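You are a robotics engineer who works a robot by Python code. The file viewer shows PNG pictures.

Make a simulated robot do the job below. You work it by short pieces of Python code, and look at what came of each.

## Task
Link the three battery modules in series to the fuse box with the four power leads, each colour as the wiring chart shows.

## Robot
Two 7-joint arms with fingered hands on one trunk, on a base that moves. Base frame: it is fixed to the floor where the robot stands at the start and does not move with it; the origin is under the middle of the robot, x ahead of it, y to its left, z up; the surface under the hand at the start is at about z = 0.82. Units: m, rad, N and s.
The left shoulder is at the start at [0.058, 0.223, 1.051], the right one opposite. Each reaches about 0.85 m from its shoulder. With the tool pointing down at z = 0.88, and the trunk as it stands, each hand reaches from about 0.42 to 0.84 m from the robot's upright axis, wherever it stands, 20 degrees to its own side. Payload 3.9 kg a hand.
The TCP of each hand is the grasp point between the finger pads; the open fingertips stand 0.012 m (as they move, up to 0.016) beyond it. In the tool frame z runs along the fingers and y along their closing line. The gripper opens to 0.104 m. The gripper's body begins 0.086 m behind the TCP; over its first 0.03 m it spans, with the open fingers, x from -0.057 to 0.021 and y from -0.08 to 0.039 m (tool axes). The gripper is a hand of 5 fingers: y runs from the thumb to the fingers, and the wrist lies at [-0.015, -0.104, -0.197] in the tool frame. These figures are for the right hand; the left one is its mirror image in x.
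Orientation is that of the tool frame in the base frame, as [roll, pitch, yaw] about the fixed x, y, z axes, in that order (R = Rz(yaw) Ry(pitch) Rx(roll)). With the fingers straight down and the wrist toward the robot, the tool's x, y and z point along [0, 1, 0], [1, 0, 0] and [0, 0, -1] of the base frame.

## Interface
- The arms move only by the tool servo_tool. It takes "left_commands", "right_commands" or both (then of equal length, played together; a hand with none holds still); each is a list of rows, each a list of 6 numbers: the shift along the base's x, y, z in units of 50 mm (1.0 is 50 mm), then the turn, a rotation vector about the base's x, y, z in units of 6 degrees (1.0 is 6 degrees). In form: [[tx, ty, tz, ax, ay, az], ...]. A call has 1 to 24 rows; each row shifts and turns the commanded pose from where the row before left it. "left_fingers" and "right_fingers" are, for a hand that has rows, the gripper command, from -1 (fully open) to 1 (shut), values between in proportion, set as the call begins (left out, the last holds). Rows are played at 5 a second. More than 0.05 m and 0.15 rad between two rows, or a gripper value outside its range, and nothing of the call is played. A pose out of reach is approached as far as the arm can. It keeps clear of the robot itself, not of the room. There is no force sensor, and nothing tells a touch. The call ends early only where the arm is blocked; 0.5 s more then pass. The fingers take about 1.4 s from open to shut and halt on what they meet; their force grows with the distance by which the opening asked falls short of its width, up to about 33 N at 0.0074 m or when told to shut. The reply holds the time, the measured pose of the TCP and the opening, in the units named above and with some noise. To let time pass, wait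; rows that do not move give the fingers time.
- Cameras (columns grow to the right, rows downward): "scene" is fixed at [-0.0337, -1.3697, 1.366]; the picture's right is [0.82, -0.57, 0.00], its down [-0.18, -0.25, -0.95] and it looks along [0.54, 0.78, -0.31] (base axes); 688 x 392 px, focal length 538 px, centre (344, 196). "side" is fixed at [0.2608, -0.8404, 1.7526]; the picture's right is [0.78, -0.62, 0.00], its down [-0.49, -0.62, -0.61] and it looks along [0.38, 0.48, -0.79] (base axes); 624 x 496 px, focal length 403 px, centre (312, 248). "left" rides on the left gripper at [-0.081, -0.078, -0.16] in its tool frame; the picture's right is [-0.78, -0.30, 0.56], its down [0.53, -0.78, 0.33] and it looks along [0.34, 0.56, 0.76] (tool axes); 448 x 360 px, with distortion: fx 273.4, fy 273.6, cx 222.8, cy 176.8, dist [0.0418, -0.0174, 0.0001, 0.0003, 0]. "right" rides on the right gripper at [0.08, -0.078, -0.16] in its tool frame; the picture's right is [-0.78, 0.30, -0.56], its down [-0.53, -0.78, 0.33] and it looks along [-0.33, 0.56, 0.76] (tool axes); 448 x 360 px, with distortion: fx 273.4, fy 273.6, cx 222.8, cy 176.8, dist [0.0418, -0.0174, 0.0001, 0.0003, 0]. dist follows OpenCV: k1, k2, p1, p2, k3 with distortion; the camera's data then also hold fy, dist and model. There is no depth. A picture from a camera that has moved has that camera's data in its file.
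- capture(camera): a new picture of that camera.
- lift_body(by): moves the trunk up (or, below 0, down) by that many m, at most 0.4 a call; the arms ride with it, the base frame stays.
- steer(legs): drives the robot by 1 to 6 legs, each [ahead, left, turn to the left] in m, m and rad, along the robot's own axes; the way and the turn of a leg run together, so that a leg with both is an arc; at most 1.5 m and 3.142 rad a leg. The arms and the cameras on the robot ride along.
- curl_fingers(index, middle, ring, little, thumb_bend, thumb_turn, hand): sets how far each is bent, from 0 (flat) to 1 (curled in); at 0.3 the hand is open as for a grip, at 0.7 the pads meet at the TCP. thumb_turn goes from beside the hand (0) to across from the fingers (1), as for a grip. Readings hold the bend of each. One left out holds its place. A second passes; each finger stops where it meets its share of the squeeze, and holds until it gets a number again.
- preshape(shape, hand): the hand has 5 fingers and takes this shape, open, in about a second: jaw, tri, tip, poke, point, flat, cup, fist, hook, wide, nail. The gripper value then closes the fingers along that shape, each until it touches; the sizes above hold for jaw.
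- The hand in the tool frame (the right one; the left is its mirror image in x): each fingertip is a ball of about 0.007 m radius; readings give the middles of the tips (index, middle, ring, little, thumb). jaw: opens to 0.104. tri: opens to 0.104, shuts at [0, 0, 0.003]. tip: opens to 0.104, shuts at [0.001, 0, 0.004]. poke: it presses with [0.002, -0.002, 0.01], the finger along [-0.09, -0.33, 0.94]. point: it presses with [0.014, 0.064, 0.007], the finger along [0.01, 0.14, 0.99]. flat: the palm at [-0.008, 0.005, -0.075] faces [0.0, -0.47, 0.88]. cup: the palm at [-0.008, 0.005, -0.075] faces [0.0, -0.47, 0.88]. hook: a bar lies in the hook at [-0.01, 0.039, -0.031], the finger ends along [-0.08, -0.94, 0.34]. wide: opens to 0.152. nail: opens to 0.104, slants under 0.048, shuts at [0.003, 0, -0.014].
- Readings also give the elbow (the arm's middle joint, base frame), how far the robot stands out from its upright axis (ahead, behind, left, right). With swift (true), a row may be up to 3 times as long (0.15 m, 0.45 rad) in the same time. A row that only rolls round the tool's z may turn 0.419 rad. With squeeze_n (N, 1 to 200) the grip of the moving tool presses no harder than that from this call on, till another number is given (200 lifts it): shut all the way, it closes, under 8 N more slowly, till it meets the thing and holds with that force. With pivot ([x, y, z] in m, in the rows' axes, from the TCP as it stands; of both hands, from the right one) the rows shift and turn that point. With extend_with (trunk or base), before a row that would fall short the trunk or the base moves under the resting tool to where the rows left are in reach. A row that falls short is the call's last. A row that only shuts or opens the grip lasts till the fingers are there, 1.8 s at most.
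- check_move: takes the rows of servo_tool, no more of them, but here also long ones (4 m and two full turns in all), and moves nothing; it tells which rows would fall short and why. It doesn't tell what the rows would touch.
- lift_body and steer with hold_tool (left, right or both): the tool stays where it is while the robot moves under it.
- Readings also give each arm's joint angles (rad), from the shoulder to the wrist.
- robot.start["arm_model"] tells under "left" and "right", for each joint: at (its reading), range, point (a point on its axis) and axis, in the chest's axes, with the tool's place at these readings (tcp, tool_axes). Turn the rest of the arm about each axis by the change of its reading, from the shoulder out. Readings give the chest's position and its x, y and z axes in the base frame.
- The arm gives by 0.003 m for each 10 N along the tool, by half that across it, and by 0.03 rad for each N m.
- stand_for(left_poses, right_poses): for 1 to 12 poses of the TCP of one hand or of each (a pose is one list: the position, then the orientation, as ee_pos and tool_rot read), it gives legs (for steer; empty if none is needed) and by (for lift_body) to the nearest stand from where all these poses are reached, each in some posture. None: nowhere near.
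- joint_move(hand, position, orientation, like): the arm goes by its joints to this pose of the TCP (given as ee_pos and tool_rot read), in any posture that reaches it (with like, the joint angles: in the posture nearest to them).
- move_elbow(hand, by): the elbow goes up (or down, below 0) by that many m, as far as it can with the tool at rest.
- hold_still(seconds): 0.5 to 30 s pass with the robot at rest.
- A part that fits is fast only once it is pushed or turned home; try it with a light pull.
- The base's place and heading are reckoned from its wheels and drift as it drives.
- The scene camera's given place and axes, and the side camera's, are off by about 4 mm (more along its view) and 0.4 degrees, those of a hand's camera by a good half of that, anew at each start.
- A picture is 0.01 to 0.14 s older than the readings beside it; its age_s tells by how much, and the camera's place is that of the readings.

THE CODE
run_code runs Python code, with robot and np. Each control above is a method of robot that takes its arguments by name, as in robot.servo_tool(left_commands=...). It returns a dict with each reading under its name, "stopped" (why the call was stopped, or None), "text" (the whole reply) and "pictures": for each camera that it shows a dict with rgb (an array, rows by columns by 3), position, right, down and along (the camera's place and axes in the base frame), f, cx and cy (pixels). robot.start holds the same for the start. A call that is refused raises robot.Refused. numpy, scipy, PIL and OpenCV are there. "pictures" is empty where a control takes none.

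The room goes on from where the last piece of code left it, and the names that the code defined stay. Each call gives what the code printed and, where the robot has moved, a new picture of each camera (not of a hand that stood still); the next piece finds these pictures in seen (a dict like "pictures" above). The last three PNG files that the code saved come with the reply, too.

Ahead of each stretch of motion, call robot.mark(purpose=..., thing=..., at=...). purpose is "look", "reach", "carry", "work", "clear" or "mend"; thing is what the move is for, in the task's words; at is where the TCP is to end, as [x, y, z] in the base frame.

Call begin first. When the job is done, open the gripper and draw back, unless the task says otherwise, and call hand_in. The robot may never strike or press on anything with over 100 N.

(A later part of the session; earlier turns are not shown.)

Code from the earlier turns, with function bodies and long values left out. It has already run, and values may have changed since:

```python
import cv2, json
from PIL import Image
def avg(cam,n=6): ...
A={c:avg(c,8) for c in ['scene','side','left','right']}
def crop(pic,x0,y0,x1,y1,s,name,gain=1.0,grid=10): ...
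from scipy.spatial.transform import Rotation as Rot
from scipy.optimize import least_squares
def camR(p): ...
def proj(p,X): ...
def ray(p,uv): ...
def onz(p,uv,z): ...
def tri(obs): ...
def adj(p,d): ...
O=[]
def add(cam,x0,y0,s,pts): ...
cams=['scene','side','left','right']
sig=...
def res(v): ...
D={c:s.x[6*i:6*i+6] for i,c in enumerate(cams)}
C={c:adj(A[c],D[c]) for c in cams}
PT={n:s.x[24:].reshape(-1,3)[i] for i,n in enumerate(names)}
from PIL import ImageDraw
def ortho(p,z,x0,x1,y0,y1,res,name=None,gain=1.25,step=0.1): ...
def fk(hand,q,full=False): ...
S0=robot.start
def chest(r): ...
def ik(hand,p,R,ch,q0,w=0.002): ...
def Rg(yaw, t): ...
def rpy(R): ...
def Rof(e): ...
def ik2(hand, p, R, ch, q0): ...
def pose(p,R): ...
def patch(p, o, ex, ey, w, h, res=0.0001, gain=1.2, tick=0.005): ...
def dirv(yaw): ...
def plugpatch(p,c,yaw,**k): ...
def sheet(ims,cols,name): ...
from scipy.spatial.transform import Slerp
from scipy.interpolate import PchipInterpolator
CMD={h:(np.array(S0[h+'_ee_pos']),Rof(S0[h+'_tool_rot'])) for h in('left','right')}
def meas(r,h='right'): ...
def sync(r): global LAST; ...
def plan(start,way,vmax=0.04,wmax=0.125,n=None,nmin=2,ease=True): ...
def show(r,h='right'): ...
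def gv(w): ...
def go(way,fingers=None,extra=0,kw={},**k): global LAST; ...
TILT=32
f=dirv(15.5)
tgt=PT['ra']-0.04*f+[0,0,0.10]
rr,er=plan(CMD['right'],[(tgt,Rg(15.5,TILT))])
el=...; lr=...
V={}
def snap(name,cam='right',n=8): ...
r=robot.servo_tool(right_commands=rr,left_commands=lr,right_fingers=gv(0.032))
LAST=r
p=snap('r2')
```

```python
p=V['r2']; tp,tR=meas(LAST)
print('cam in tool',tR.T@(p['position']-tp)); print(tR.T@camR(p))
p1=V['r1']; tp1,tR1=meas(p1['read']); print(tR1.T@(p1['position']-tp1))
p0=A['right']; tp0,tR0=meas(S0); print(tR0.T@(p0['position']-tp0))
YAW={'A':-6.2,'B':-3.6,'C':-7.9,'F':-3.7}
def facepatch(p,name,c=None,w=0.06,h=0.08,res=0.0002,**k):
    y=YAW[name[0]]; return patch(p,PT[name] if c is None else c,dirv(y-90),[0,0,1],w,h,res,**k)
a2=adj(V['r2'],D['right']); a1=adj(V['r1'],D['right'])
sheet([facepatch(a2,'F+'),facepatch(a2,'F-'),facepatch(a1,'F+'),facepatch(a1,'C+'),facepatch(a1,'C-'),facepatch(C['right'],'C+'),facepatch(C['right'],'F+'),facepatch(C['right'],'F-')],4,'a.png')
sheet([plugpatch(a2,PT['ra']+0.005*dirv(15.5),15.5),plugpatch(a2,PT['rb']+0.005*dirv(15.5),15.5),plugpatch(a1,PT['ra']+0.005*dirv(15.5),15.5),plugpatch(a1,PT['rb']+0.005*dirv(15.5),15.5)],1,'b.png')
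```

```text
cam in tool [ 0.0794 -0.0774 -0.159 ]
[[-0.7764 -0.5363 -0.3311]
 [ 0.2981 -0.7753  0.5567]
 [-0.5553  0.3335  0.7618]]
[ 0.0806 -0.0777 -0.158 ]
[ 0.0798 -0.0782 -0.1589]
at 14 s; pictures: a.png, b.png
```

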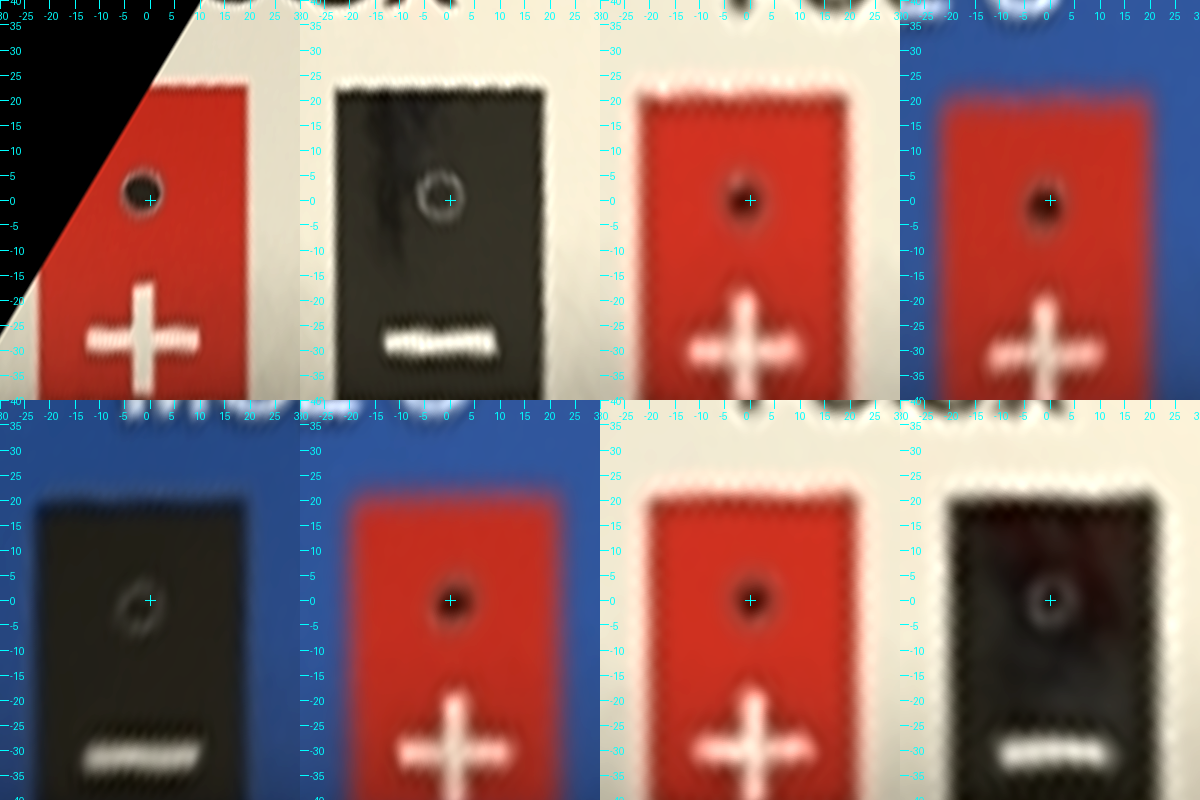

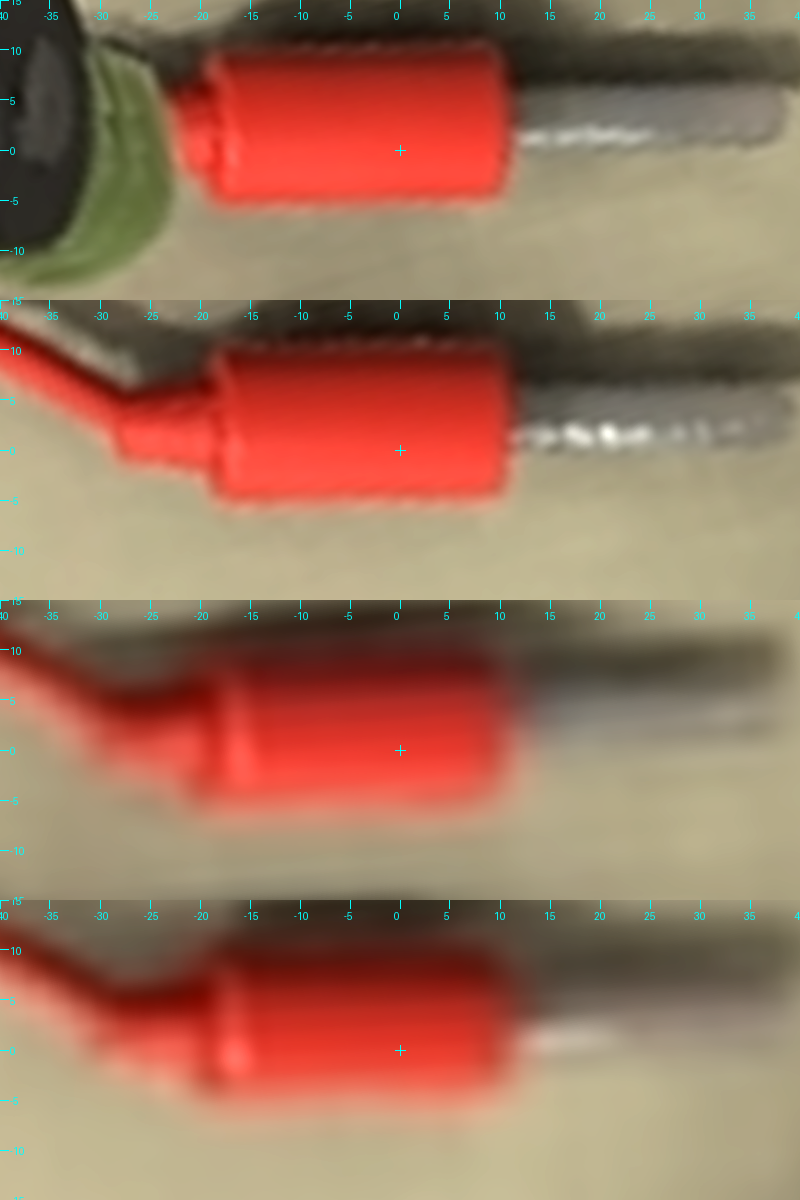

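```python
from scipy.optimize import minimize
from scipy.ndimage import gaussian_filter
snap('l2','left')
for n,c in (('sc','scene'),('si','side'),('l0','left'),('r0','right')):
    V[n]=dict(A[c]); V[n]['cam']=c; V[n]['stand']=0; V[n]['read']={k:v for k,v in S0.items() if k!='pictures'}
for n in('r1','l1','r2','l2'): V[n]['stand']=1
def rays(p,U):
    x=(U[:,0]-p['cx'])/p['f']; y=(U[:,1]-p['cy'])/p.get('fy',p['f'])
    if 'dist' in p:
        k1,k2,p1,p2,k3=p['dist']; x0,y0=x,y
        for i in range(8):
            r2=x*x+y*y; f=1+k1*r2+k2*r2*r2
            x,y=(x0-2*p1*x*y-p2*(r2+2*x*x))/f,(y0-p1*(r2+2*y*y)-2*p2*x*y)/f
    d=np.stack([x,y,np.ones_like(x)],1)@camR(p).T; return d/np.linalg.norm(d,axis=1,keepdims=True)
def sm(d,e=0.00025): return np.clip(0.5-d/e/2,0,1)
def T_sock(u,v): r=np.hypot(u,v); return [sm(r-0.0035),sm(r-0.0048)]
def T_minus(u,v): return [sm(np.abs(u)-0.0112)*sm(np.abs(v)-0.0021)]
def T_plus(u,v): return [np.maximum(T_minus(u,v)[0],T_minus(v,u)[0])]
def T_screw(u,v): r=np.hypot(u,v); return [sm(r-0.0017),sm(r-0.0036)]
def fitmark(p,c,ex,ey,T,win,rng=0.004):
    ex=np.array(ex,float);ey=np.array(ey,float); n=np.cross(ex,ey); H,W=p['rgb'].shape[:2]
    if (c-p['position'])@p['along']<0.05: return None
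    off=np.zeros(2)
    for it in range(2):
        c1=c+off[0]*ex+off[1]*ey
        cs=proj(p,np.array([c1+a*win[0]*ex+b*win[1]*ey for a in(-1,1) for b in(-1,1)]))
        x0,y0=np.floor(cs.min(0)).astype(int)-2; x1,y1=np.ceil(cs.max(0)).astype(int)+2
        if x0<-2 or y0<-2 or x1>W+2 or y1>H+2 or x1-x0>200: return None
        x0,y0,x1,y1=max(x0,0),max(y0,0),min(x1,W),min(y1,H); S=3
        gx,gy=np.meshgrid(x0+(np.arange((x1-x0)*S)+.5)/S,y0+(np.arange((y1-y0)*S)+.5)/S)
        d=rays(p,np.stack([gx.ravel(),gy.ravel()],1)); X=p['position']+d*(((c-p['position'])@n)/(d@n))[:,None]-c
        u=(X@ex).reshape(gx.shape); v=(X@ey).reshape(gx.shape)
        m=(np.abs(u[1::S,1::S]-off[0])<win[0])&(np.abs(v[1::S,1::S]-off[1])<win[1])
        if m.sum()<14: return None
        Y=p.get('rgbf',p['rgb'])[y0:y1,x0:x1][m].astype(float); tot=((Y-Y.mean(0))**2).sum()
        def cost(o,ret=False):
            B=np.stack([np.ones(m.sum())]+[gaussian_filter(t,0.6*S)[1::S,1::S][m] for t in T(u-o[0],v-o[1])],1)
            co=np.linalg.lstsq(B,Y,rcond=None)[0]
            return co if ret else ((Y-B@co)**2).sum()/tot
        if it==0:
            g=np.linspace(-rng,rng,7); off=np.array(min(((a,b) for a in g for b in g),key=cost))
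        s=minimize(lambda o:cost(o/1000),off*1000,method='Nelder-Mead',options=dict(xatol=0.01,fatol=1e-5,initial_simplex=off*1000+np.array([[0,0],[.6,0],[0,.6]]))); off=s.x/1000
    return proj(p,c+off[0]*ex+off[1]*ey)[0],1-s.fun,off
# box model
G=dict(zs=0.869,zt=0.9386,dsign=0.030,hw=0.055,sw=0.080,sf=0.015,sb=0.125)
SIDE={'A-':1,'A+':-1,'B+':1,'B-':-1,'C-':1,'C+':-1,'F+':1,'F-':-1}
BOX={}
for b in 'ABCF':
    BOX[b]=np.r_[(PT[b+'FR']-0.015*dirv(YAW[b])+0.080*dirv(YAW[b]+90))[:2],YAW[b]]
def LM(name,B=None,g=None):
    B=B or BOX; g=g or G; x,y,yw=B[name[0]]; o=np.array([x,y,0]); f=dirv(yw); l=dirv(yw+90)
    if name[:2] in SIDE: return o+SIDE[name[:2]]*g['hw']*l+[0,0,g['zs']-(g['dsign'] if name.endswith('s') else 0)]
    return o+(g['sf'] if name[1]=='F' else g['sb'])*f+(1 if name[2]=='L' else -1)*g['sw']*l+[0,0,g['zt']]
HE={c:D[c].copy() for c in D}; ST={0:np.zeros(3),1:np.zeros(3)}; VN={}
def w2o(X,st,ST_=None):
    # world (start frame) to odometry frame of that stand
    s=(ST_ or ST)[st]; c=np.array([0.7,-0.2,0]); return (np.array(X)-c)@Rot.from_rotvec([0,0,s[2]]).as_matrix().T+c+[s[0],s[1],0]
def o2w(X,st,ST_=None):
    s=(ST_ or ST)[st]; c=np.array([0.7,-0.2,0]); return (np.array(X)-c-[s[0],s[1],0])@Rot.from_rotvec([0,0,s[2]]).as_matrix()+c
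def camw(n,HE_=None,ST_=None,vn=None):
    p=V[n]; q=adj(p,(HE_ or HE)[p['cam']]+(VN.get(n,0) if vn is None else vn))
    if p['cam'] in('left','right'):
        s=(ST_ or ST)[p['stand']]; Rz=Rot.from_rotvec([0,0,-s[2]]).as_matrix(); q['position']=o2w(q['position'],p['stand'],ST_)
        for k in('right','down','along'): q[k]=Rz@q[k]
    return q
OB={}
def detect(n,skip=(),rng=0.004,verbose=True):
    p=camw(n); out={}
    for s in SIDE:
        if s in skip: continue
        yw=BOX[s[0]][2]
        for nm,T,win,th in ((s,T_sock,(0.009,0.009),0.6),(s+'s',T_plus if s[1]=='+' else T_minus,(0.015,0.0135 if s[1]=='+' else 0.009),0.8)):
            r=fitmark(p,LM(nm),dirv(yw-90),[0,0,1],T,win,rng)
            if r and r[1]>th and np.abs(r[2]).max()<rng*1.5: out[nm]=r
    for b in 'ABCF':
        for k in('FL','FR','BL','BR'):
            r=fitmark(p,LM(b+k),dirv(BOX[b][2]),dirv(BOX[b][2]+90),T_screw,(0.0065,0.0065),rng)
            if r and r[1]>0.5 and np.abs(r[2]).max()<rng*1.5: out[b+k]=r
    OB[n]={k:r[0] for k,r in out.items()}
    if verbose: print(n,' '.join('%s(%.2f %.1f %.1f)'%(k,r[1],r[2][0]*1e3,r[2][1]*1e3) for k,r in out.items()))
for n in V: detect(n)
```

```text
r1 CFR(0.73 -0.9 1.7) CBR(0.83 -0.1 1.9) FFL(0.86 -0.3 2.6)
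l1 AFR(0.81 1.1 -0.9) BFL(0.92 -0.4 0.2) BFR(0.86 0.2 0.1) BBL(0.77 -1.4 -0.4) BBR(0.80 -0.6 0.5) CFL(0.92 -0.1 0.8) CBL(0.81 -0.5 0.8)
r2 FFR(0.81 2.1 2.3)
l2 A+(0.97 -0.2 -5.7) A+s(0.92 -0.3 -5.7) AFL(0.82 -2.6 -0.9) AFR(0.67 0.9 -0.5) ABR(0.83 0.2 2.1) BFL(0.82 -0.0 1.0)
sc F-(0.66 -5.8 -3.8) F-s(0.94 -5.8 -3.5)
si CFR(0.65 -2.3 -3.7) CBR(0.87 0.7 -0.4) FFL(0.83 -0.7 0.4) FFR(0.86 -2.8 -1.0) FBL(0.97 -1.6 -0.9) FBR(0.74 -2.2 -2.6)
l0 ABR(0.72 -0.9 -1.4) BFL(0.90 -0.4 -0.4) BFR(0.84 -0.9 -0.0) BBL(0.81 -1.2 -0.8) BBR(0.74 -0.9 -0.8) CFL(0.89 -0.0 0.6) CBL(0.70 -2.0 -0.5)
r0 C-(0.81 -2.7 -5.4) C-s(0.97 -2.3 -5.7) C+(0.95 -1.2 -5.4) C+s(0.91 -1.1 -5.4) F+(0.96 -0.1 -4.4) F+s(0.91 -0.1 -4.4) F-(0.76 0.7 -4.1) F-s(0.96 1.4 -4.2) CFR(0.79 -0.5 0.2) CBR(0.90 0.0 -0.1) FFL(0.82 0.0 0.8) FFR(0.64 -1.1 -1.1) FBL(0.78 -2.5 -0.5)
at 14 s; pictures: none, as the robot has not moved
```

```python
MAN={n:{k:uv for c,k,uv in O if c==V[n]['cam'] and k[0] in 'ABCF'} for n in('sc','si','l0','r0')}
GK=['zs','zt','dsign','hw','sw','sf','sb']; G0=dict(G)
def solve(verbose=True,boxprior=None):
    global G
    vs=[n for n in V if OB.get(n) or MAN.get(n)]; sts=[s for s in ST if s!=0]; bk=list(BOX)
    def unpack(v):
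        i=0; he={}
        for c in cams: he[c]=v[i:i+6]; i+=6
        st={0:np.zeros(3)}
        for s in sts: st[s]=v[i:i+3]; i+=3
        B={}
        for b in bk: B[b]=v[i:i+3]*[1,1,100]; i+=3
        g=dict(zip(GK,v[i:i+7])); i+=7
        vn={n:v[i+6*j:i+6*j+6] for j,n in enumerate(vs)}
        return he,st,B,g,vn
    def f(v,rep=False):
        he,st,B,g,vn=unpack(v); r=[]; L={}
        for n in vs:
            p=camw(n,he,st,vn[n]); o=dict(MAN.get(n,{})); o.update(OB.get(n,{}))
            for k in o:
                if k not in L: L[k]=LM(k,B,g)
            e=proj(p,np.array([L[k] for k in o]))-np.array(list(o.values()))
            sg=np.array([(0.12 if k[:2] in SIDE else 0.25) if k in OB.get(n,{}) else 0.45 for k in o])
            if rep: print(n,'vn',(vn[n]*1000).round(1),' '.join('%s(%.1f,%.1f)'%(k,*x) for k,x in zip(o,e) if np.abs(x).max()>0.35),'rms %.2f'%np.sqrt((e**2).mean()))
            r+=list((e/sg[:,None]).ravel()); r+=list(vn[n]/np.array([.0004]*3+[.0012]*3))
        for c in cams: r+=list(he[c]/np.array(sig[c]))
        for s in sts: r+=list(st[s]/np.array([.01,.01,.01]))
        for k in GK: r.append((g[k]-G0[k])/0.01)
        return np.array(r)
    v0=np.concatenate([HE[c] for c in cams]+[ST[s] for s in sts]+[BOX[b]/[1,1,100] for b in bk]+[[G[k] for k in GK]]+[VN.get(n,np.zeros(6)) for n in vs])
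    s=least_squares(f,v0,x_scale=0.001,loss='soft_l1',f_scale=2,max_nfev=25)
    he,st,B,g,vn=unpack(s.x); HE.update(he); ST.update(st); BOX.update(B); G=g; VN.update(vn)
    if verbose:
        f(s.x,True); print({k:(v*1000).round(1) for k,v in HE.items()}); print({k:(v*1000).round(1) for k,v in ST.items()}); print(BOX); print({k:round(float(v),4) for k,v in G.items()})
solve(False)
for n in V: detect(n)
solve()
```

```text
r1 C-(0.80 -0.7 -0.9) C-s(0.97 -0.4 -0.8) C+(0.94 -0.3 -0.7) C+s(0.90 -0.3 -0.5) F+(0.92 -0.1 -1.0) F+s(0.91 -0.0 -0.9) CFR(0.73 -0.2 0.1) CBR(0.83 0.5 0.1) FFL(0.85 -0.4 -0.1) FBR(0.64 2.7 -1.0)
l1 B+(0.94 -0.5 -0.6) B+s(0.89 -0.5 -0.3) B-(0.82 -0.5 -0.4) B-s(0.96 -0.6 -0.3) C-(0.83 0.1 -1.0) C-s(0.96 -0.3 -0.7) AFR(0.81 0.5 0.5) BFL(0.92 -0.1 0.0) BFR(0.86 0.2 -0.1) BBL(0.77 -0.5 -0.5) BBR(0.80 -0.0 0.2) CFL(0.92 -0.1 -0.0) CBL(0.81 0.1 0.0)
r2 F+s(0.94 -0.6 -2.5) F-(0.85 0.4 -1.4) F-s(0.96 0.1 -1.1) FFR(0.80 0.0 0.0)
l2 A-(0.89 -0.2 -0.2) A-s(0.98 0.3 -0.2) A+(0.97 -0.0 -0.2) A+s(0.92 -0.1 0.0) AFL(0.82 -0.1 -0.5) AFR(0.67 0.3 -0.1) ABL(0.66 0.5 0.0) ABR(0.83 0.3 0.4) BFL(0.82 0.2 -0.1)
sc A+s(0.83 3.8 0.6) B+s(0.90 2.8 -0.2) B-(0.89 0.3 0.0) B-s(0.96 0.6 0.3) C-(0.69 1.5 1.2) C-s(0.94 0.1 0.1) C+(0.94 -0.7 0.1) C+s(0.82 0.1 0.2) F+(0.84 -1.1 -0.5) F+s(0.86 -0.8 -0.1) F-(0.66 0.1 -0.1) F-s(0.94 0.1 0.2)
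si F+(0.85 -0.2 0.7) F-s(0.84 1.1 2.4) CFR(0.64 -1.2 -2.8) CBR(0.84 1.5 0.9) FFL(0.83 0.2 0.5) FFR(0.86 -0.5 -0.2) FBL(0.97 -0.8 0.2) FBR(0.74 -0.0 -0.8)
l0 B+(0.93 -1.0 -0.7) B+s(0.91 -0.8 -0.2) B-(0.81 -0.8 -0.7) B-s(0.97 -0.4 -0.4) C-(0.89 -0.6 -0.4) C-s(0.98 -0.3 -0.3) C+(0.96 -0.3 0.1) C+s(0.92 -0.4 0.3) AFR(0.61 -3.4 -2.1) ABR(0.72 -0.8 -0.9) BFL(0.90 0.0 0.2) BFR(0.84 -0.4 0.4) BBL(0.69 -0.2 -0.2) BBR(0.64 0.0 -0.8) CFL(0.89 0.5 0.2) CBL(0.69 0.4 0.4)
r0 C-(0.81 -0.2 0.1) C-s(0.97 0.1 -0.2) C+(0.95 -0.0 -0.1) C+s(0.91 0.0 -0.1) F+(0.96 -0.0 -0.1) F+s(0.91 -0.1 -0.1) F-(0.73 -0.7 0.5) F-s(0.96 -0.2 0.4) CFR(0.78 0.3 0.1) CBR(0.89 0.8 -0.1) FFL(0.82 0.2 -0.3) FFR(0.66 -0.7 -1.4) FBL(0.78 -2.4 -1.0)
r1 vn [ 0.1  0.   0.1 -0.3  0.1 -0. ] FBR(-0.6,0.1) rms 0.15
l1 vn [-0.   0.2  0.1 -0.6  0.1 -0.6] BFR(-0.1,0.4) rms 0.14
r2 vn [ 0.   0.   0.1 -0.3  0.4  0.6]  rms 0.12
l2 vn [-0.  -0.   0.   0.1  0.   0.1]  rms 0.12
sc vn [ 0.  -0.   0.   0.1 -0.  -0. ] CBR(0.7,-0.3) FBR(-0.1,-0.4) FFR(-0.2,-0.4) AFR(0.7,0.4) rms 0.23
si vn [-0.  -0.   0.  -0.  -0.1  0.1] ABR(-0.0,-0.4) CFR(-0.1,-0.8) FBR(-0.1,-0.7) FFR(0.4,-0.4) F-(0.3,0.7) rms 0.28
l0 vn [ 0.1 -0.1 -0.1  0.6 -0.2  0.7] BBR(-0.4,0.4) ABR(-0.4,0.1) AFR(-0.9,-0.5) rms 0.25
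r0 vn [-0.1 -0.1 -0.2  0.8 -0.6 -0.3] FBL(-0.2,-1.0) FBR(-0.5,-1.0) FFR(-0.3,-0.8) rms 0.33
{'scene': array([ 1.2, -0. ,  1.4,  4. , -0.9, -1.3]), 'side': array([-0. , -3.7,  1.6, -1.2, -2.3,  2.2]), 'left': array([ 0.9,  1.2, -1.4,  0.6, -0.3,  1.1]), 'right': array([ 1.9, -1.4,  2.9,  1.7, -1. ,  3.6])}
{0: array([0., 0., 0.]), 1: array([-0.8,  0.8,  1.9])}
{'A': array([ 0.809 ,  0.2222, -5.2183]), 'B': array([ 0.8027, -0.0198, -3.759 ]), 'C': array([ 0.7804, -0.2638, -8.0019]), 'F': array([ 0.7999, -0.5252, -3.8615])}
{'zs': 0.8694, 'zt': 0.9392, 'dsign': 0.0296, 'hw': 0.055, 'sw': 0.0801, 'sf': 0.02, 'sb': 0.1301}
at 14 s; pictures: none, as the robot has not moved
```

```python
PL=dict(R=0.0075,h=0.014,r=0.003,tip=0.0422)
def plugmasks(o,d,c,f,pl=None):
    pl=pl or PL; w=o-c; df=d@f; wf=w@f; dp=d-df[:,None]*f; wp=w-wf*f
    a=(dp*dp).sum(1); t0=-(dp@wp)/a; dist=np.linalg.norm(wp+dp*t0[:,None],axis=1); s0=wf+df*t0
    def cyl(R,s1,s2):
        hl=np.sqrt(np.maximum(R*R-dist**2,0)/a)*np.abs(df)
        return sm(dist-R,0.00015)*sm(s1-(s0+hl),0.00015)*sm((s0-hl)-s2,0.00015),t0-np.sqrt(np.maximum(R*R-dist**2,0)/a)
    body,_=cyl(pl['R'],-pl['h'],pl['h']); boot,_=cyl(0.004,-pl['h']-0.009,0)
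    pin,_=cyl(pl['r'],0,pl['tip']-pl['r']); e=c+f*(pl['tip']-pl['r'])-o
    pin=np.maximum(pin,sm(np.linalg.norm(np.cross(d,e),axis=1)-pl['r'],0.00015))
    body=np.maximum(body,boot)
    return body,pin*(1-body),dist,s0
def feats(p,lum=0.0):
    I=p.get('rgbf',p['rgb']).astype(float)+4; s=I.sum(2)
    return np.stack([I[...,0]/s,I[...,2]/s,lum*np.log(s)],2)
def plugcost(p,c,f,smin=-0.019,lum=0.0,wpin=3.0,S=3):
    H,W=p['rgb'].shape[:2]; e=np.cross(f,c-p['position']); e/=np.linalg.norm(e)
    cs=proj(p,np.array([c+a*f+b*e for a in(smin,0.05) for b in(-0.013,0.013)]))
    x0,y0=np.maximum(np.floor(cs.min(0)).astype(int)-2,0); x1,y1=np.minimum(np.ceil(cs.max(0)).astype(int)+2,[W,H])
    gx,gy=np.meshgrid(x0+(np.arange((x1-x0)*S)+.5)/S,y0+(np.arange((y1-y0)*S)+.5)/S); d=rays(p,np.stack([gx.ravel(),gy.ravel()],1))
    _,_,dist,s0=plugmasks(p['position'],d,c,f); ds=lambda a:a.reshape(gx.shape)[1::S,1::S]
    dist,s0=ds(dist),ds(s0); m=(s0>smin)&(s0<0.048)&(dist<np.where(s0<0.02,0.012,0.0075))
    Y=feats(p,lum)[y0:y1,x0:x1][m]; w=np.where(s0[m]>0.02,wpin,1.0)[:,None]
    def r(c,f,pl=None):
        b,pn,_,_=plugmasks(p['position'],d,c,f,pl)
        B=np.stack([np.ones(m.sum())]+[gaussian_filter(t.reshape(gx.shape),0.7*S)[1::S,1::S][m] for t in(b,pn)],1)
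        return (Y*w-(B*w)@np.linalg.lstsq(B*w,Y*w,rcond=None)[0]).ravel()
    return r
def fitplug(ps,c,yaw,z=None,dims=False,**k):
    c=np.array(c,float)
    if z is not None: c[2]=z
    for it in range(2):
        rs=[plugcost(p,c,dirv(yaw),**k) for p in ps]
        def un(v):
            pl=dict(PL)
            if dims: pl=dict(R=PL['R']+v[4]*1e-3,h=PL['h']+v[5]*1e-3,r=PL['r']+v[6]*1e-3,tip=PL['tip']+v[7]*1e-3)
            return c+np.array([v[0],v[1],v[2] if z is None else 0])*1e-3,yaw+v[3],pl
        def F(v):
            v=v-10; cc,yy,pl=un(v); return np.concatenate([r(cc,dirv(yy),pl) for r in rs]+[v*1e-3])
        s=least_squares(F,np.full(8 if dims else 4,10.),diff_step=0.01,max_nfev=25); c,yaw,pl=un(s.x-10)
    return (c,yaw,pl) if dims else (c,yaw)
def overlay(p,c,f,res=0.0001,gain=1.2,sh=0.011):
    f=dirv(f) if np.isscalar(f) else f; im=plugpatch(p,c+sh*f,f,res=res,gain=gain); d=ImageDraw.Draw(im)
    U=lambda s,e:((0.04+s-sh)/res,(0.015-e)/res)
    for s1,s2,R in((-PL['h'],PL['h'],PL['R']),(PL['h'],PL['tip'],PL['r'])):
        d.line([U(s1,R),U(s2,R),U(s2,-R),U(s1,-R),U(s1,R)],fill=(0,255,0))
    return im
cs=[camw(n) for n in('r1','r2')]
for n in('ra','rb'):
    print(n,fitplug(cs,PT[n],16,dims=True,smin=-0.016), fitplug(cs+[camw('sc'),camw('si')],PT[n],16,smin=-0.016))
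c,yw=fitplug(cs+[camw('sc'),camw('si')],PT['ra'],16,smin=-0.016)
sheet([overlay(camw(n),c,yw) for n in('r2','r1','sc','si')],1,'a.png')
# table height from the fuse box's lower corner and plate edge
sheet([facepatch(camw('r2'),'F-',LM('F-')-[0,0,0.03],res=0.0001,w=0.1,h=0.07)],1,'b.png')
```

```text
ra (array([ 0.7157, -0.5573,  0.8283]), np.float64(16.269042763363792), {'R': np.float64(0.007804002966214238), 'h': np.float64(0.014168936133834626), 'r': np.float64(0.003274410195524615), 'tip': np.float64(0.04246036402991154)}) (array([ 0.716 , -0.5574,  0.8278]), np.float64(16.261367965314854))
rb (array([ 0.7263, -0.5937,  0.8277]), np.float64(14.933957585261322), {'R': np.float64(0.00784162235248594), 'h': np.float64(0.013920688450363691), 'r': np.float64(0.003471671381506857), 'tip': np.float64(0.04267491851225236)}) (array([ 0.7265, -0.5939,  0.8274]), np.float64(15.17739312001849))
at 14 s; pictures: a.png, b.png
```

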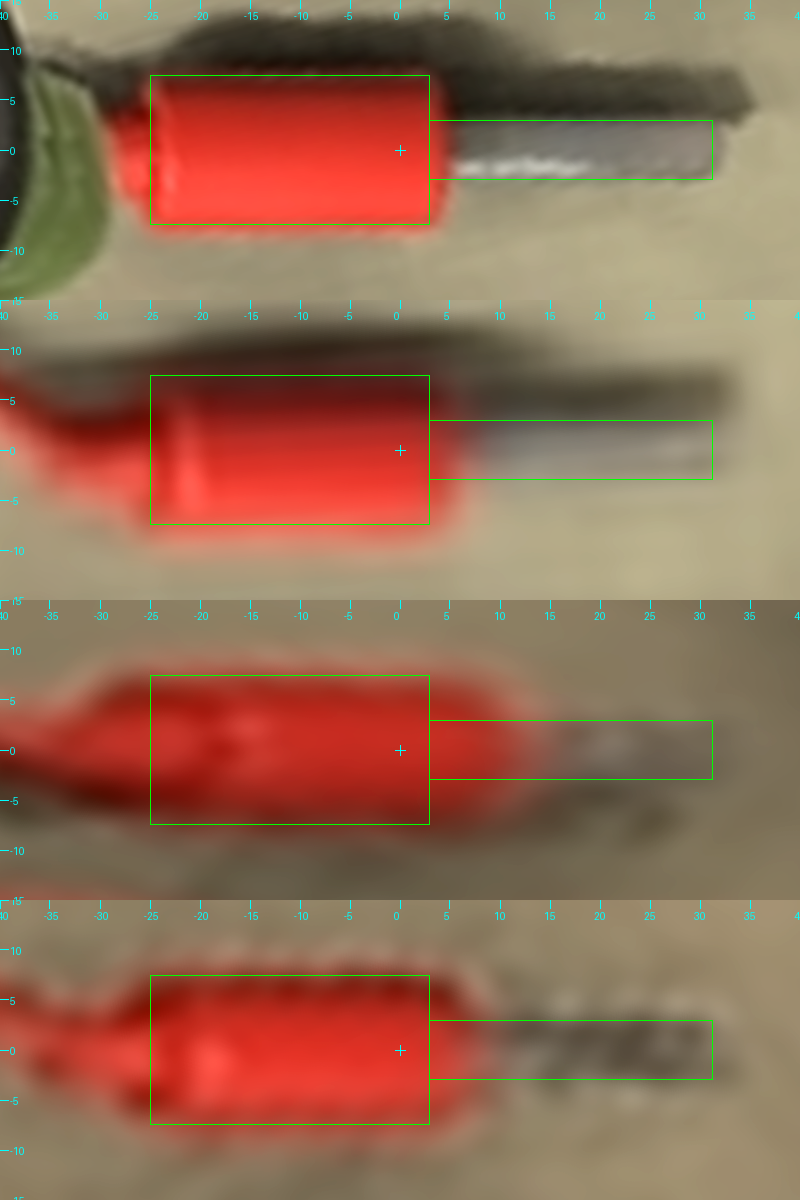

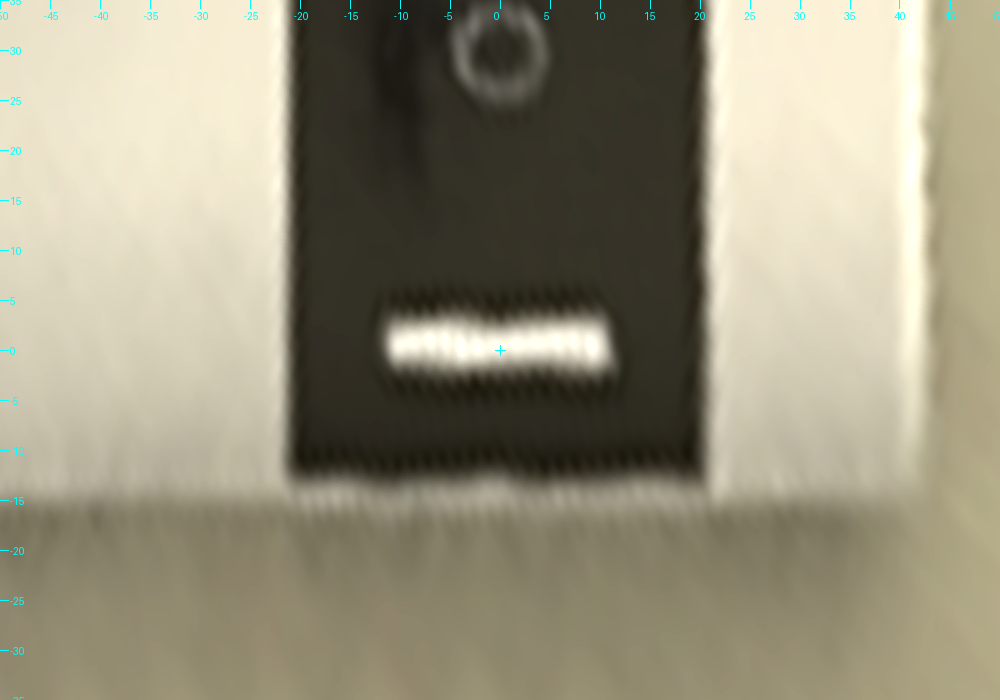

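```python
CT=np.mean([meas(V[n]['read'])[1].T@(V[n]['position']-meas(V[n]['read'])[0]) for n in('r0','r1','r2')],0)
CR=Rot.from_matrix([meas(V[n]['read'])[1].T@camR(V[n]) for n in('r0','r1','r2')]).mean().as_matrix(); print(CT,CR)
for n in('r0','r1','r2'): print(np.degrees(Rot.from_matrix(CR.T@meas(V[n]['read'])[1].T@camR(V[n])).as_rotvec()))
def toolcam(n):
    q=dict(V[n]); q['position']=CT.copy(); q['right'],q['down'],q['along']=CR.T; return adj(q,HE['right'])
def tipview(n,box=(170,150,290,300),s=6):
    q=toolcam(n); im=crop(q,*box,s,None,1.6,20); d=ImageDraw.Draw(im)
    for i in(0,4):
        t=np.array(V[n]['read']['right_fingertips'][i]); v=t-q['position']; a=np.cross(v,[1,0,0]); a/=np.linalg.norm(a); b=np.cross(v,a); b/=np.linalg.norm(b)
        uv=proj(q,np.array([t+0.007*(a*np.cos(x)+b*np.sin(x)) for x in np.linspace(0,6.3,40)])); d.line([tuple((u-box[:2])*s) for u in uv],fill=(255,0,255))
    return im
sheet([tipview('r2'),tipview('r1',(150,130,270,350),4)],2,'a.png')
```

```text
[ 0.08   -0.0777 -0.1586] [[-0.7766 -0.5349 -0.3329]
 [ 0.2966 -0.7765  0.5559]
 [-0.5558  0.333   0.7617]]
[-0.0649  0.0036  0.1225]
[-0.0229  0.0664 -0.0564]
[ 0.0878 -0.07   -0.0661]
at 14 s; pictures: a.png
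```

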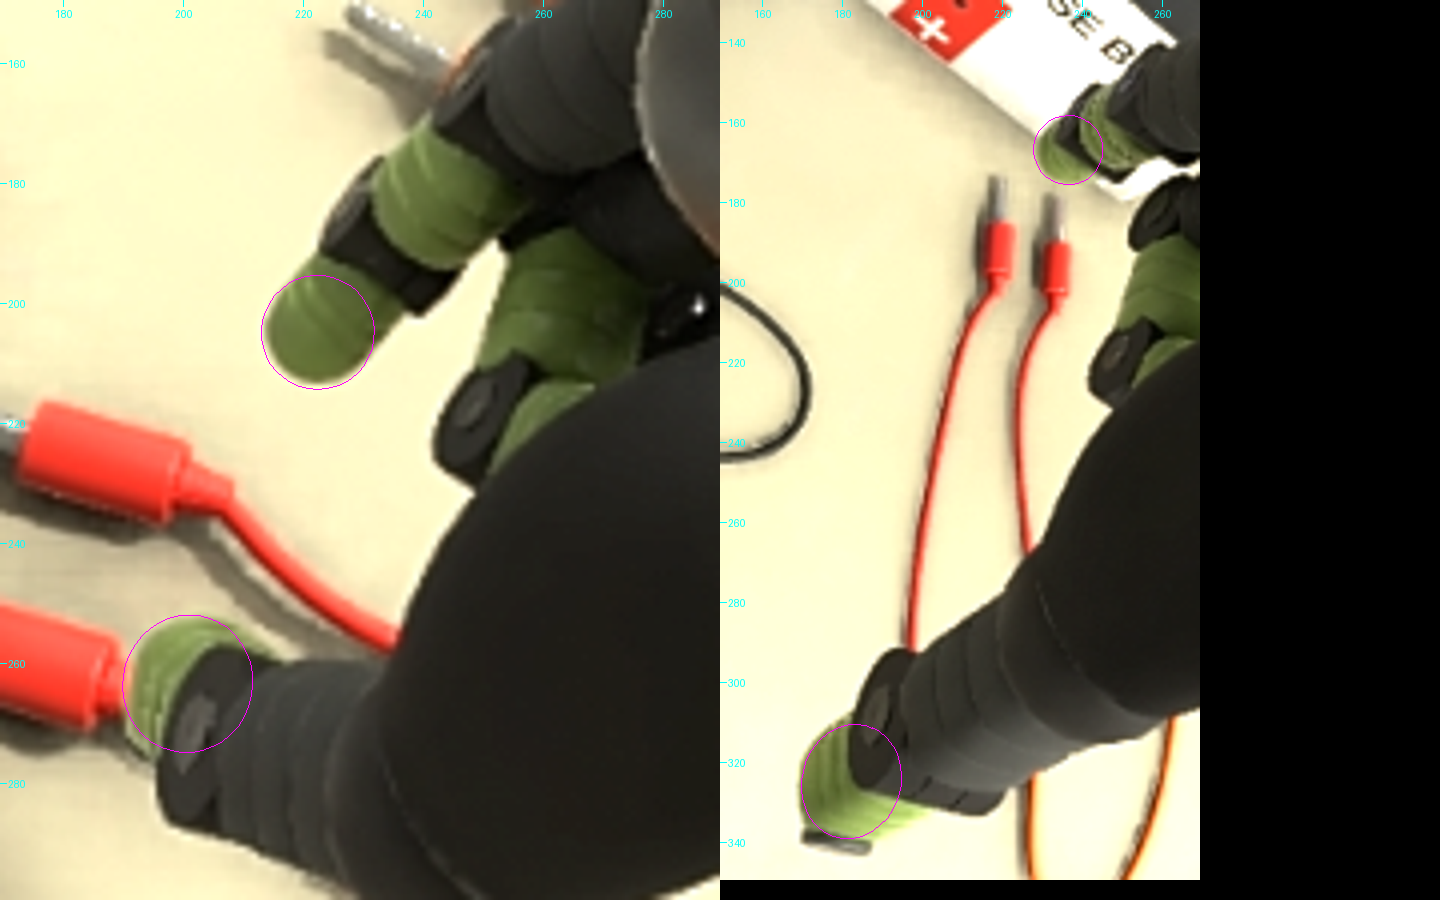

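```python
def tcpcam(p):
    R=camR(p)@CR.T; return p['position']-R@CT,R
def here():
    p=robot.capture(camera='right')['pictures']['right']; return tcpcam(p)
PIN=np.array([0,-0.0005,0.004]); STAND=1; ZP=0.828
def grasp_pose(c,yaw,bias=0.0,back=0.001,dz=0.0005,tilt=None):
    yo=yaw+np.degrees(ST[STAND][2]); R=Rg(yo,tilt or TILT)
    g=w2o(np.r_[c[:2],ZP+dz],STAND)-back*dirv(yo)+bias*dirv(yo+90)
    return g-R@PIN,R
CMD['right']=here(); print(CMD['right'][0])
cra,yra=np.array([0.7158,-0.5573,ZP]),16.3
gp,gR=grasp_pose(cra,yra,bias=0.001)
robot.mark(purpose='reach',thing='red lead, first plug',at=list(map(float,gp)))
r=go([(gp+[0,0,0.035]-0.003*dirv(yra),gR),(gp,gR)],fingers=gv(0.024),vmax=0.022)
p=snap('r3'); p['stand']=STAND; tp,tR=tcpcam(p); print((tp-gp)*1000,np.degrees(Rot.from_matrix(tR@gR.T).as_rotvec()),r['right_fingertips'])
crop(p,60,100,340,330,4,'a.png',1.2,20)
```

```text
[ 0.6765 -0.567   0.9325]
t 16.2 stopped None right [ 0.7119 -0.5558  0.8326] err [-0.7  1.1  0.7] rot err [0.08 0.17 0.11] w 0.0254
  q [1.079, 1.319, -0.955, 1.583, 0.71, -1.073, 1.888] elbow [0.2711, -0.5342, 1.0028] base [0.1294, 0.0025, 0.001] chest [0.1454, -0.0005, 1.0598]
[-0.5554  0.5546  0.5398] [0.0222 0.2484 0.1062] [[-0.0005, 0.0183, 0.0037], [-0.0085, -0.0038, -0.0469], [-0.0246, -0.0071, -0.0545], [-0.0374, -0.0082, -0.0624], [0.0014, -0.0207, 0.003]]
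at 16 s; pictures: scene, right, side, a.png
```

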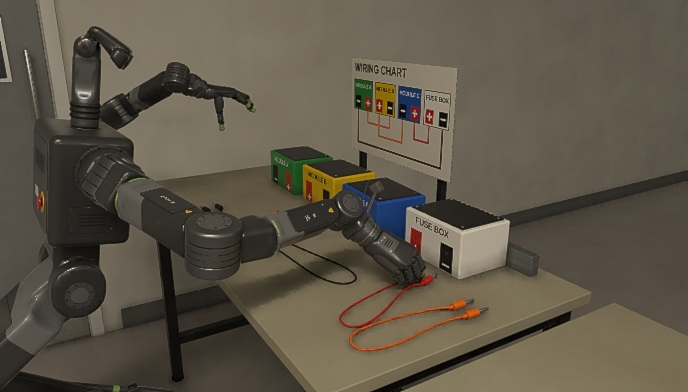

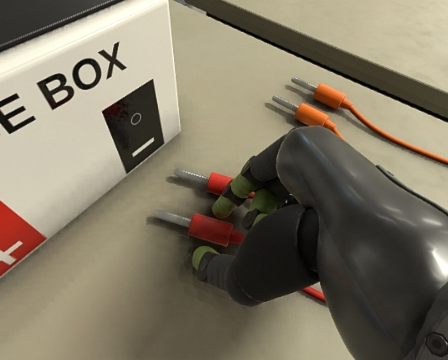

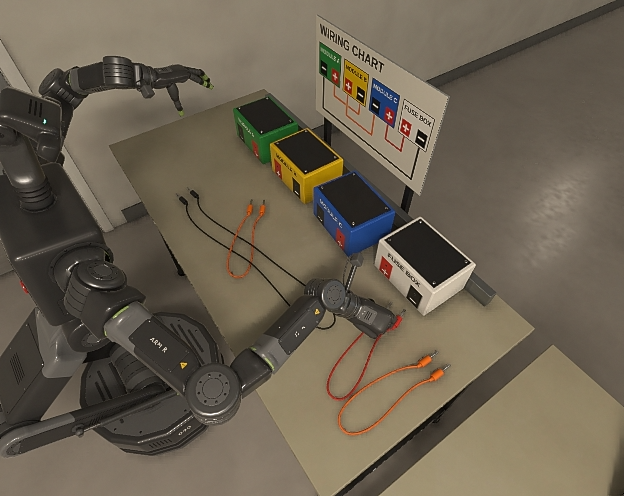

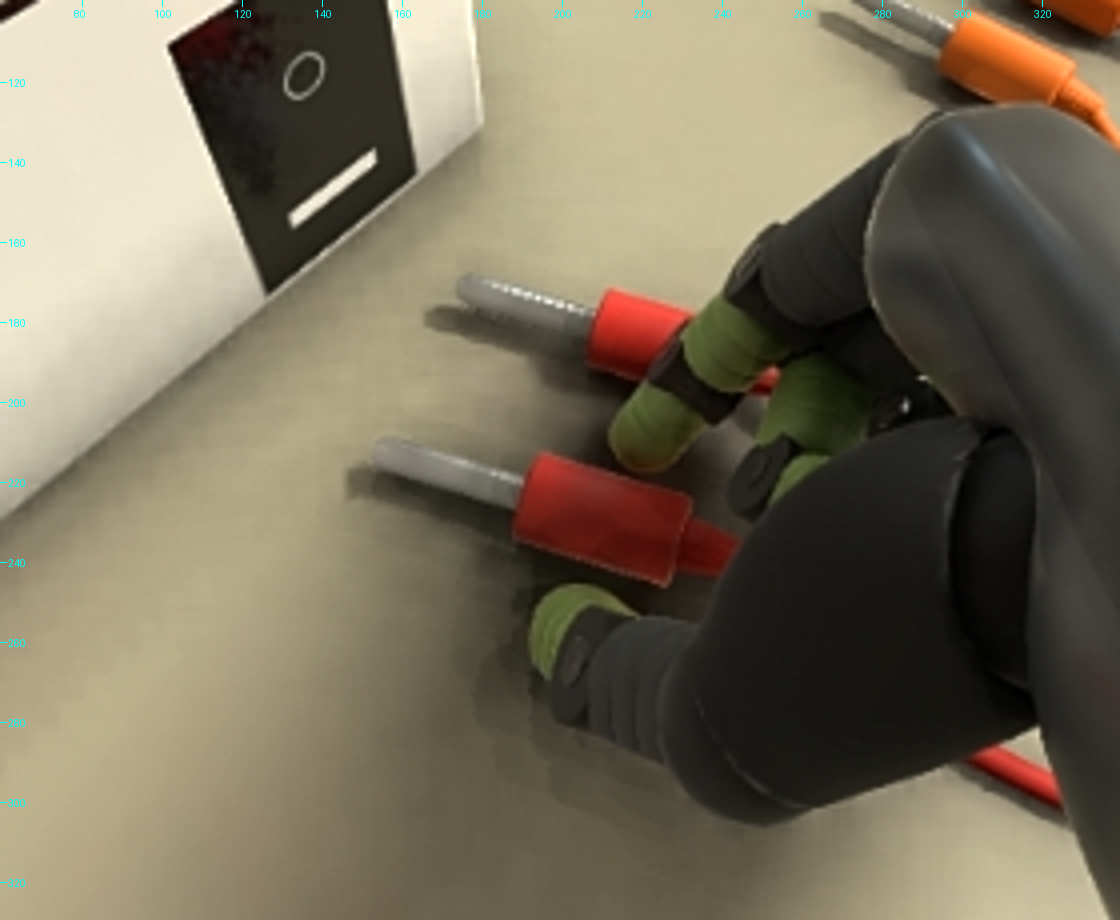

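```python
detect('r3'); solve()
cs=[camw(n) for n in('r1','r2','r3')]
print(fitplug(cs,cra,yra,dims=True,smin=-0.016))
c,yw=fitplug(cs,cra,yra,smin=-0.016); print(c,yw)
tp,tR=tcpcam(V['r3']); print('plug in tool',tR.T@(w2o(c,1)-tp))
for i in(0,4): print(tp+tR@LAST['right_fingertips'][i])
sheet([overlay(camw(n),c,yw) for n in('r3','r2')],1,'a.png')
```

```text
r3 F-(0.82 -0.7 0.9) F-s(0.98 -0.9 1.1)
r1 vn [ 0.1  0.   0.2 -0.3  0.1 -0. ] FBR(-0.6,0.1) rms 0.16
l1 vn [-0.   0.2  0.1 -0.6  0.1 -0.7] BFR(-0.1,0.4) rms 0.14
r2 vn [-0.2 -0.  -0.  -0.2 -0.2  0.7]  rms 0.12
l2 vn [-0.  -0.   0.   0.   0.   0.1]  rms 0.12
sc vn [ 0.  -0.   0.   0.1 -0.  -0. ] CBR(0.7,-0.3) FBR(-0.1,-0.4) FFR(-0.2,-0.4) AFR(0.7,0.4) B+(0.4,-0.1) rms 0.23
si vn [-0.  -0.   0.  -0.  -0.1  0.1] ABR(-0.0,-0.4) CFR(-0.1,-0.8) FBR(-0.1,-0.7) FFR(0.4,-0.4) F-(0.3,0.7) rms 0.28
l0 vn [ 0.1 -0.1 -0.1  0.6 -0.2  0.7] BBR(-0.4,0.4) ABR(-0.4,0.1) AFR(-0.9,-0.5) rms 0.25
r0 vn [-0.1 -0.1 -0.2  0.7 -0.7 -0.2] FBL(-0.2,-1.0) FBR(-0.5,-1.0) FFR(-0.3,-0.8) rms 0.33
r3 vn [ 0.2  0.1  0.1 -0.   0.7 -0.1]  rms 0.06
{'scene': array([ 1.4, -0.1,  1.3,  4.1, -1. , -1.6]), 'side': array([-0. , -3.8,  1.6, -1.1, -2.3,  1.9]), 'left': array([ 0.9,  1.1, -1.4,  0.6, -0.5,  0.8]), 'right': array([ 1.9, -1.4,  2.9,  2.2, -0.9,  3.4])}
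{0: array([0., 0., 0.]), 1: array([-0.7,  0.7,  2. ])}
{'A': array([ 0.809 ,  0.2223, -5.2048]), 'B': array([ 0.8028, -0.0197, -3.7453]), 'C': array([ 0.7806, -0.2637, -7.9857]), 'F': array([ 0.8001, -0.5251, -3.8398])}
{'zs': 0.8696, 'zt': 0.9394, 'dsign': 0.0296, 'hw': 0.055, 'sw': 0.0801, 'sf': 0.02, 'sb': 0.1301}
(array([ 0.7151, -0.5564,  0.8319]), np.float64(16.839583121135426), {'R': np.float64(0.00791600747646563), 'h': np.float64(0.013875136330470444), 'r': np.float64(0.003272656175880286), 'tip': np.float64(0.04264485152278304)})
[ 0.715  -0.5563  0.832 ] 16.915381189689242
plug in tool [0.0024 0.0001 0.002 ]
[ 0.7187 -0.5735  0.829 ]
[ 0.7088 -0.5357  0.8307]
at 16 s; pictures: a.png
```

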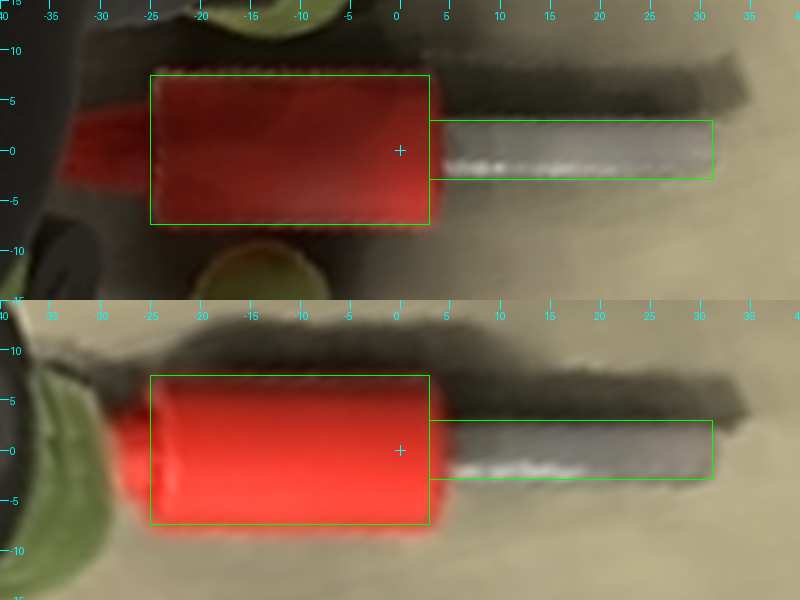

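```python
YAW={b:BOX[b][2] for b in BOX}
sheet([facepatch(camw(n),'F-',LM('F-')-[0,0,0.045]+0.015*dirv(-94),res=0.00015,w=0.09,h=0.04,gain=1.0) for n in('r3','r2','sc','si')],2,'a.png')
for ns in(('r1','r2'),('r2','r3'),('r1','r3'),('sc','si'),('sc','r2'),('sc','r3'),('si','r3'),('si','r2')):
    print(ns,fitplug([camw(n) for n in ns],cra,yra,smin=-0.016))
for ns in(('sc','si'),('sc','si','r3'),('sc','r3')):
    print(ns,fitplug([camw(n) for n in ns],PT['o2a'],-3,smin=-0.016))
for ns in(('sc','si'),('l0','l1'),('sc','si','l0','l1')):
    print(ns,fitplug([camw(n) for n in ns],PT['o1a'],47,smin=-0.016))
```

```text
('r1', 'r2') (array([ 0.7159, -0.5571,  0.8291]), np.float64(16.29087901521076))
('r2', 'r3') (array([ 0.7145, -0.5558,  0.834 ]), np.float64(17.132460185037132))
('r1', 'r3') (array([ 0.7146, -0.5558,  0.8332]), np.float64(16.983570781709002))
('sc', 'si') (array([ 0.7164, -0.5571,  0.8276]), np.float64(15.438432800197974))
('sc', 'r2') (array([ 0.7163, -0.5573,  0.8279]), np.float64(16.270365412545402))
('sc', 'r3') (array([ 0.7161, -0.5575,  0.8284]), np.float64(17.152573573768215))
('si', 'r3') (array([ 0.7153, -0.5567,  0.8311]), np.float64(17.317411989304702))
('si', 'r2') (array([ 0.7159, -0.5571,  0.8291]), np.float64(16.33840289529285))
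('sc', 'si') (array([ 0.7052, -0.7087,  0.8274]), np.float64(-4.7304136231004215))
('sc', 'si', 'r3') (array([ 0.7043, -0.7092,  0.8279]), np.float64(-0.16803807381974067))
('sc', 'r3') (array([ 0.7044, -0.7093,  0.8278]), np.float64(1.8569020334265556))
('sc', 'si') (array([ 0.648 , -0.0308,  0.8267]), np.float64(49.32904305174199))
('l0', 'l1') (array([ 0.647 , -0.0324,  0.826 ]), np.float64(49.1890231024163))
('sc', 'si', 'l0', 'l1') (array([ 0.6469, -0.0324,  0.8272]), np.float64(49.51757628530912))
at 16 s; pictures: a.png
```

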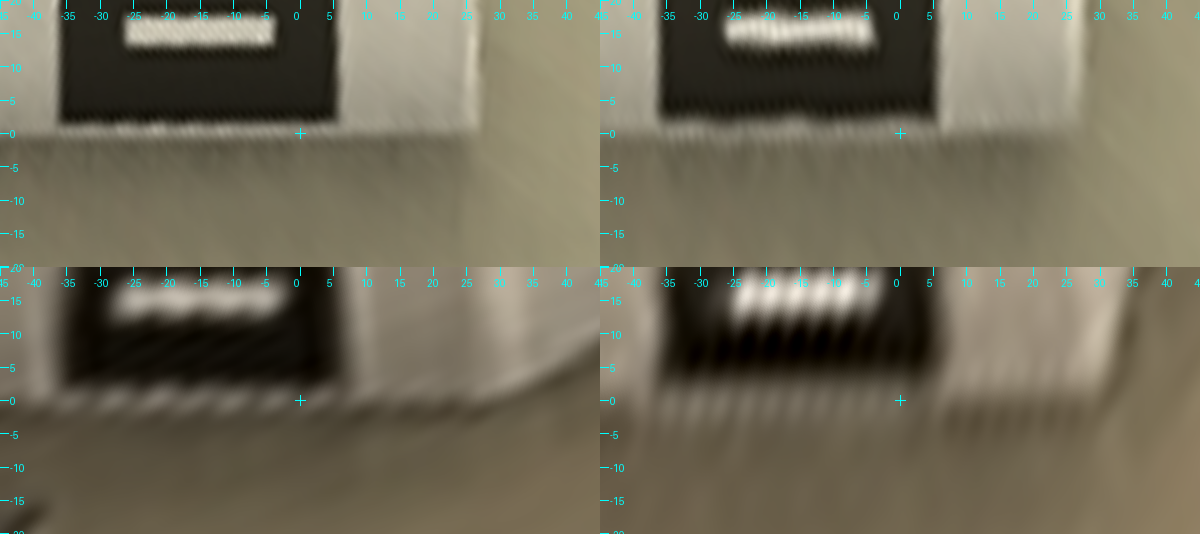

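```python
PL['R']=0.0079; PL['r']=0.0032; PL['tip']=0.0425
def rows(rs,fingers=None,**kw):
    # rs: list of shifts in m
    global LAST
    a=dict(kw)
    if fingers is not None: a['right_fingers']=fingers
    r=robot.servo_tool(right_commands=[[float(x) for x in np.array(d)/0.05]+[0,0,0] for d in rs],**a); LAST=r
    if r['stopped']: print(r['text']); CMD['right']=here()
    else: CMD['right']=(CMD['right'][0]+np.sum(rs,0),CMD['right'][1])
    show(r); return r
r=rows([[0.0003,0,-0.0015],[0,0,0],[0,0,0],[0,0,0]],fingers=1.0)
print(r['right_fingertips'],r['right_bend'])
p=snap('r4'); p['stand']=STAND; tp,tR=tcpcam(p); print(tp,[tp+tR@LAST['right_fingertips'][i] for i in(0,4)])
crop(p,100,140,300,310,5,'a.png',1.3,20)
```

```text
t 17.4 stopped None right [ 0.7127 -0.5555  0.8318] err [-0.2  1.4  1.4] rot err [0.08 0.17 0.23] w 0.0104
  q [1.077, 1.318, -0.955, 1.58, 0.71, -1.07, 1.887] elbow [0.2711, -0.5342, 1.0028] base [0.1294, 0.0026, 0.001] chest [0.1451, -0.0001, 1.0592]
[[0.0012, 0.0112, 0.0044], [-0.0098, -0.0041, -0.048], [-0.0257, -0.0069, -0.0581], [-0.0362, -0.0074, -0.0644], [0.0022, -0.0133, 0.0031]] [0.67, 0.94, 0.97, 0.98, 0.66, 1.0]
[ 0.7126 -0.5563  0.8319] [array([ 0.719 , -0.5661,  0.8288]), array([ 0.7122, -0.5426,  0.8305])]
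at 17 s; pictures: scene, right, side, a.png
```

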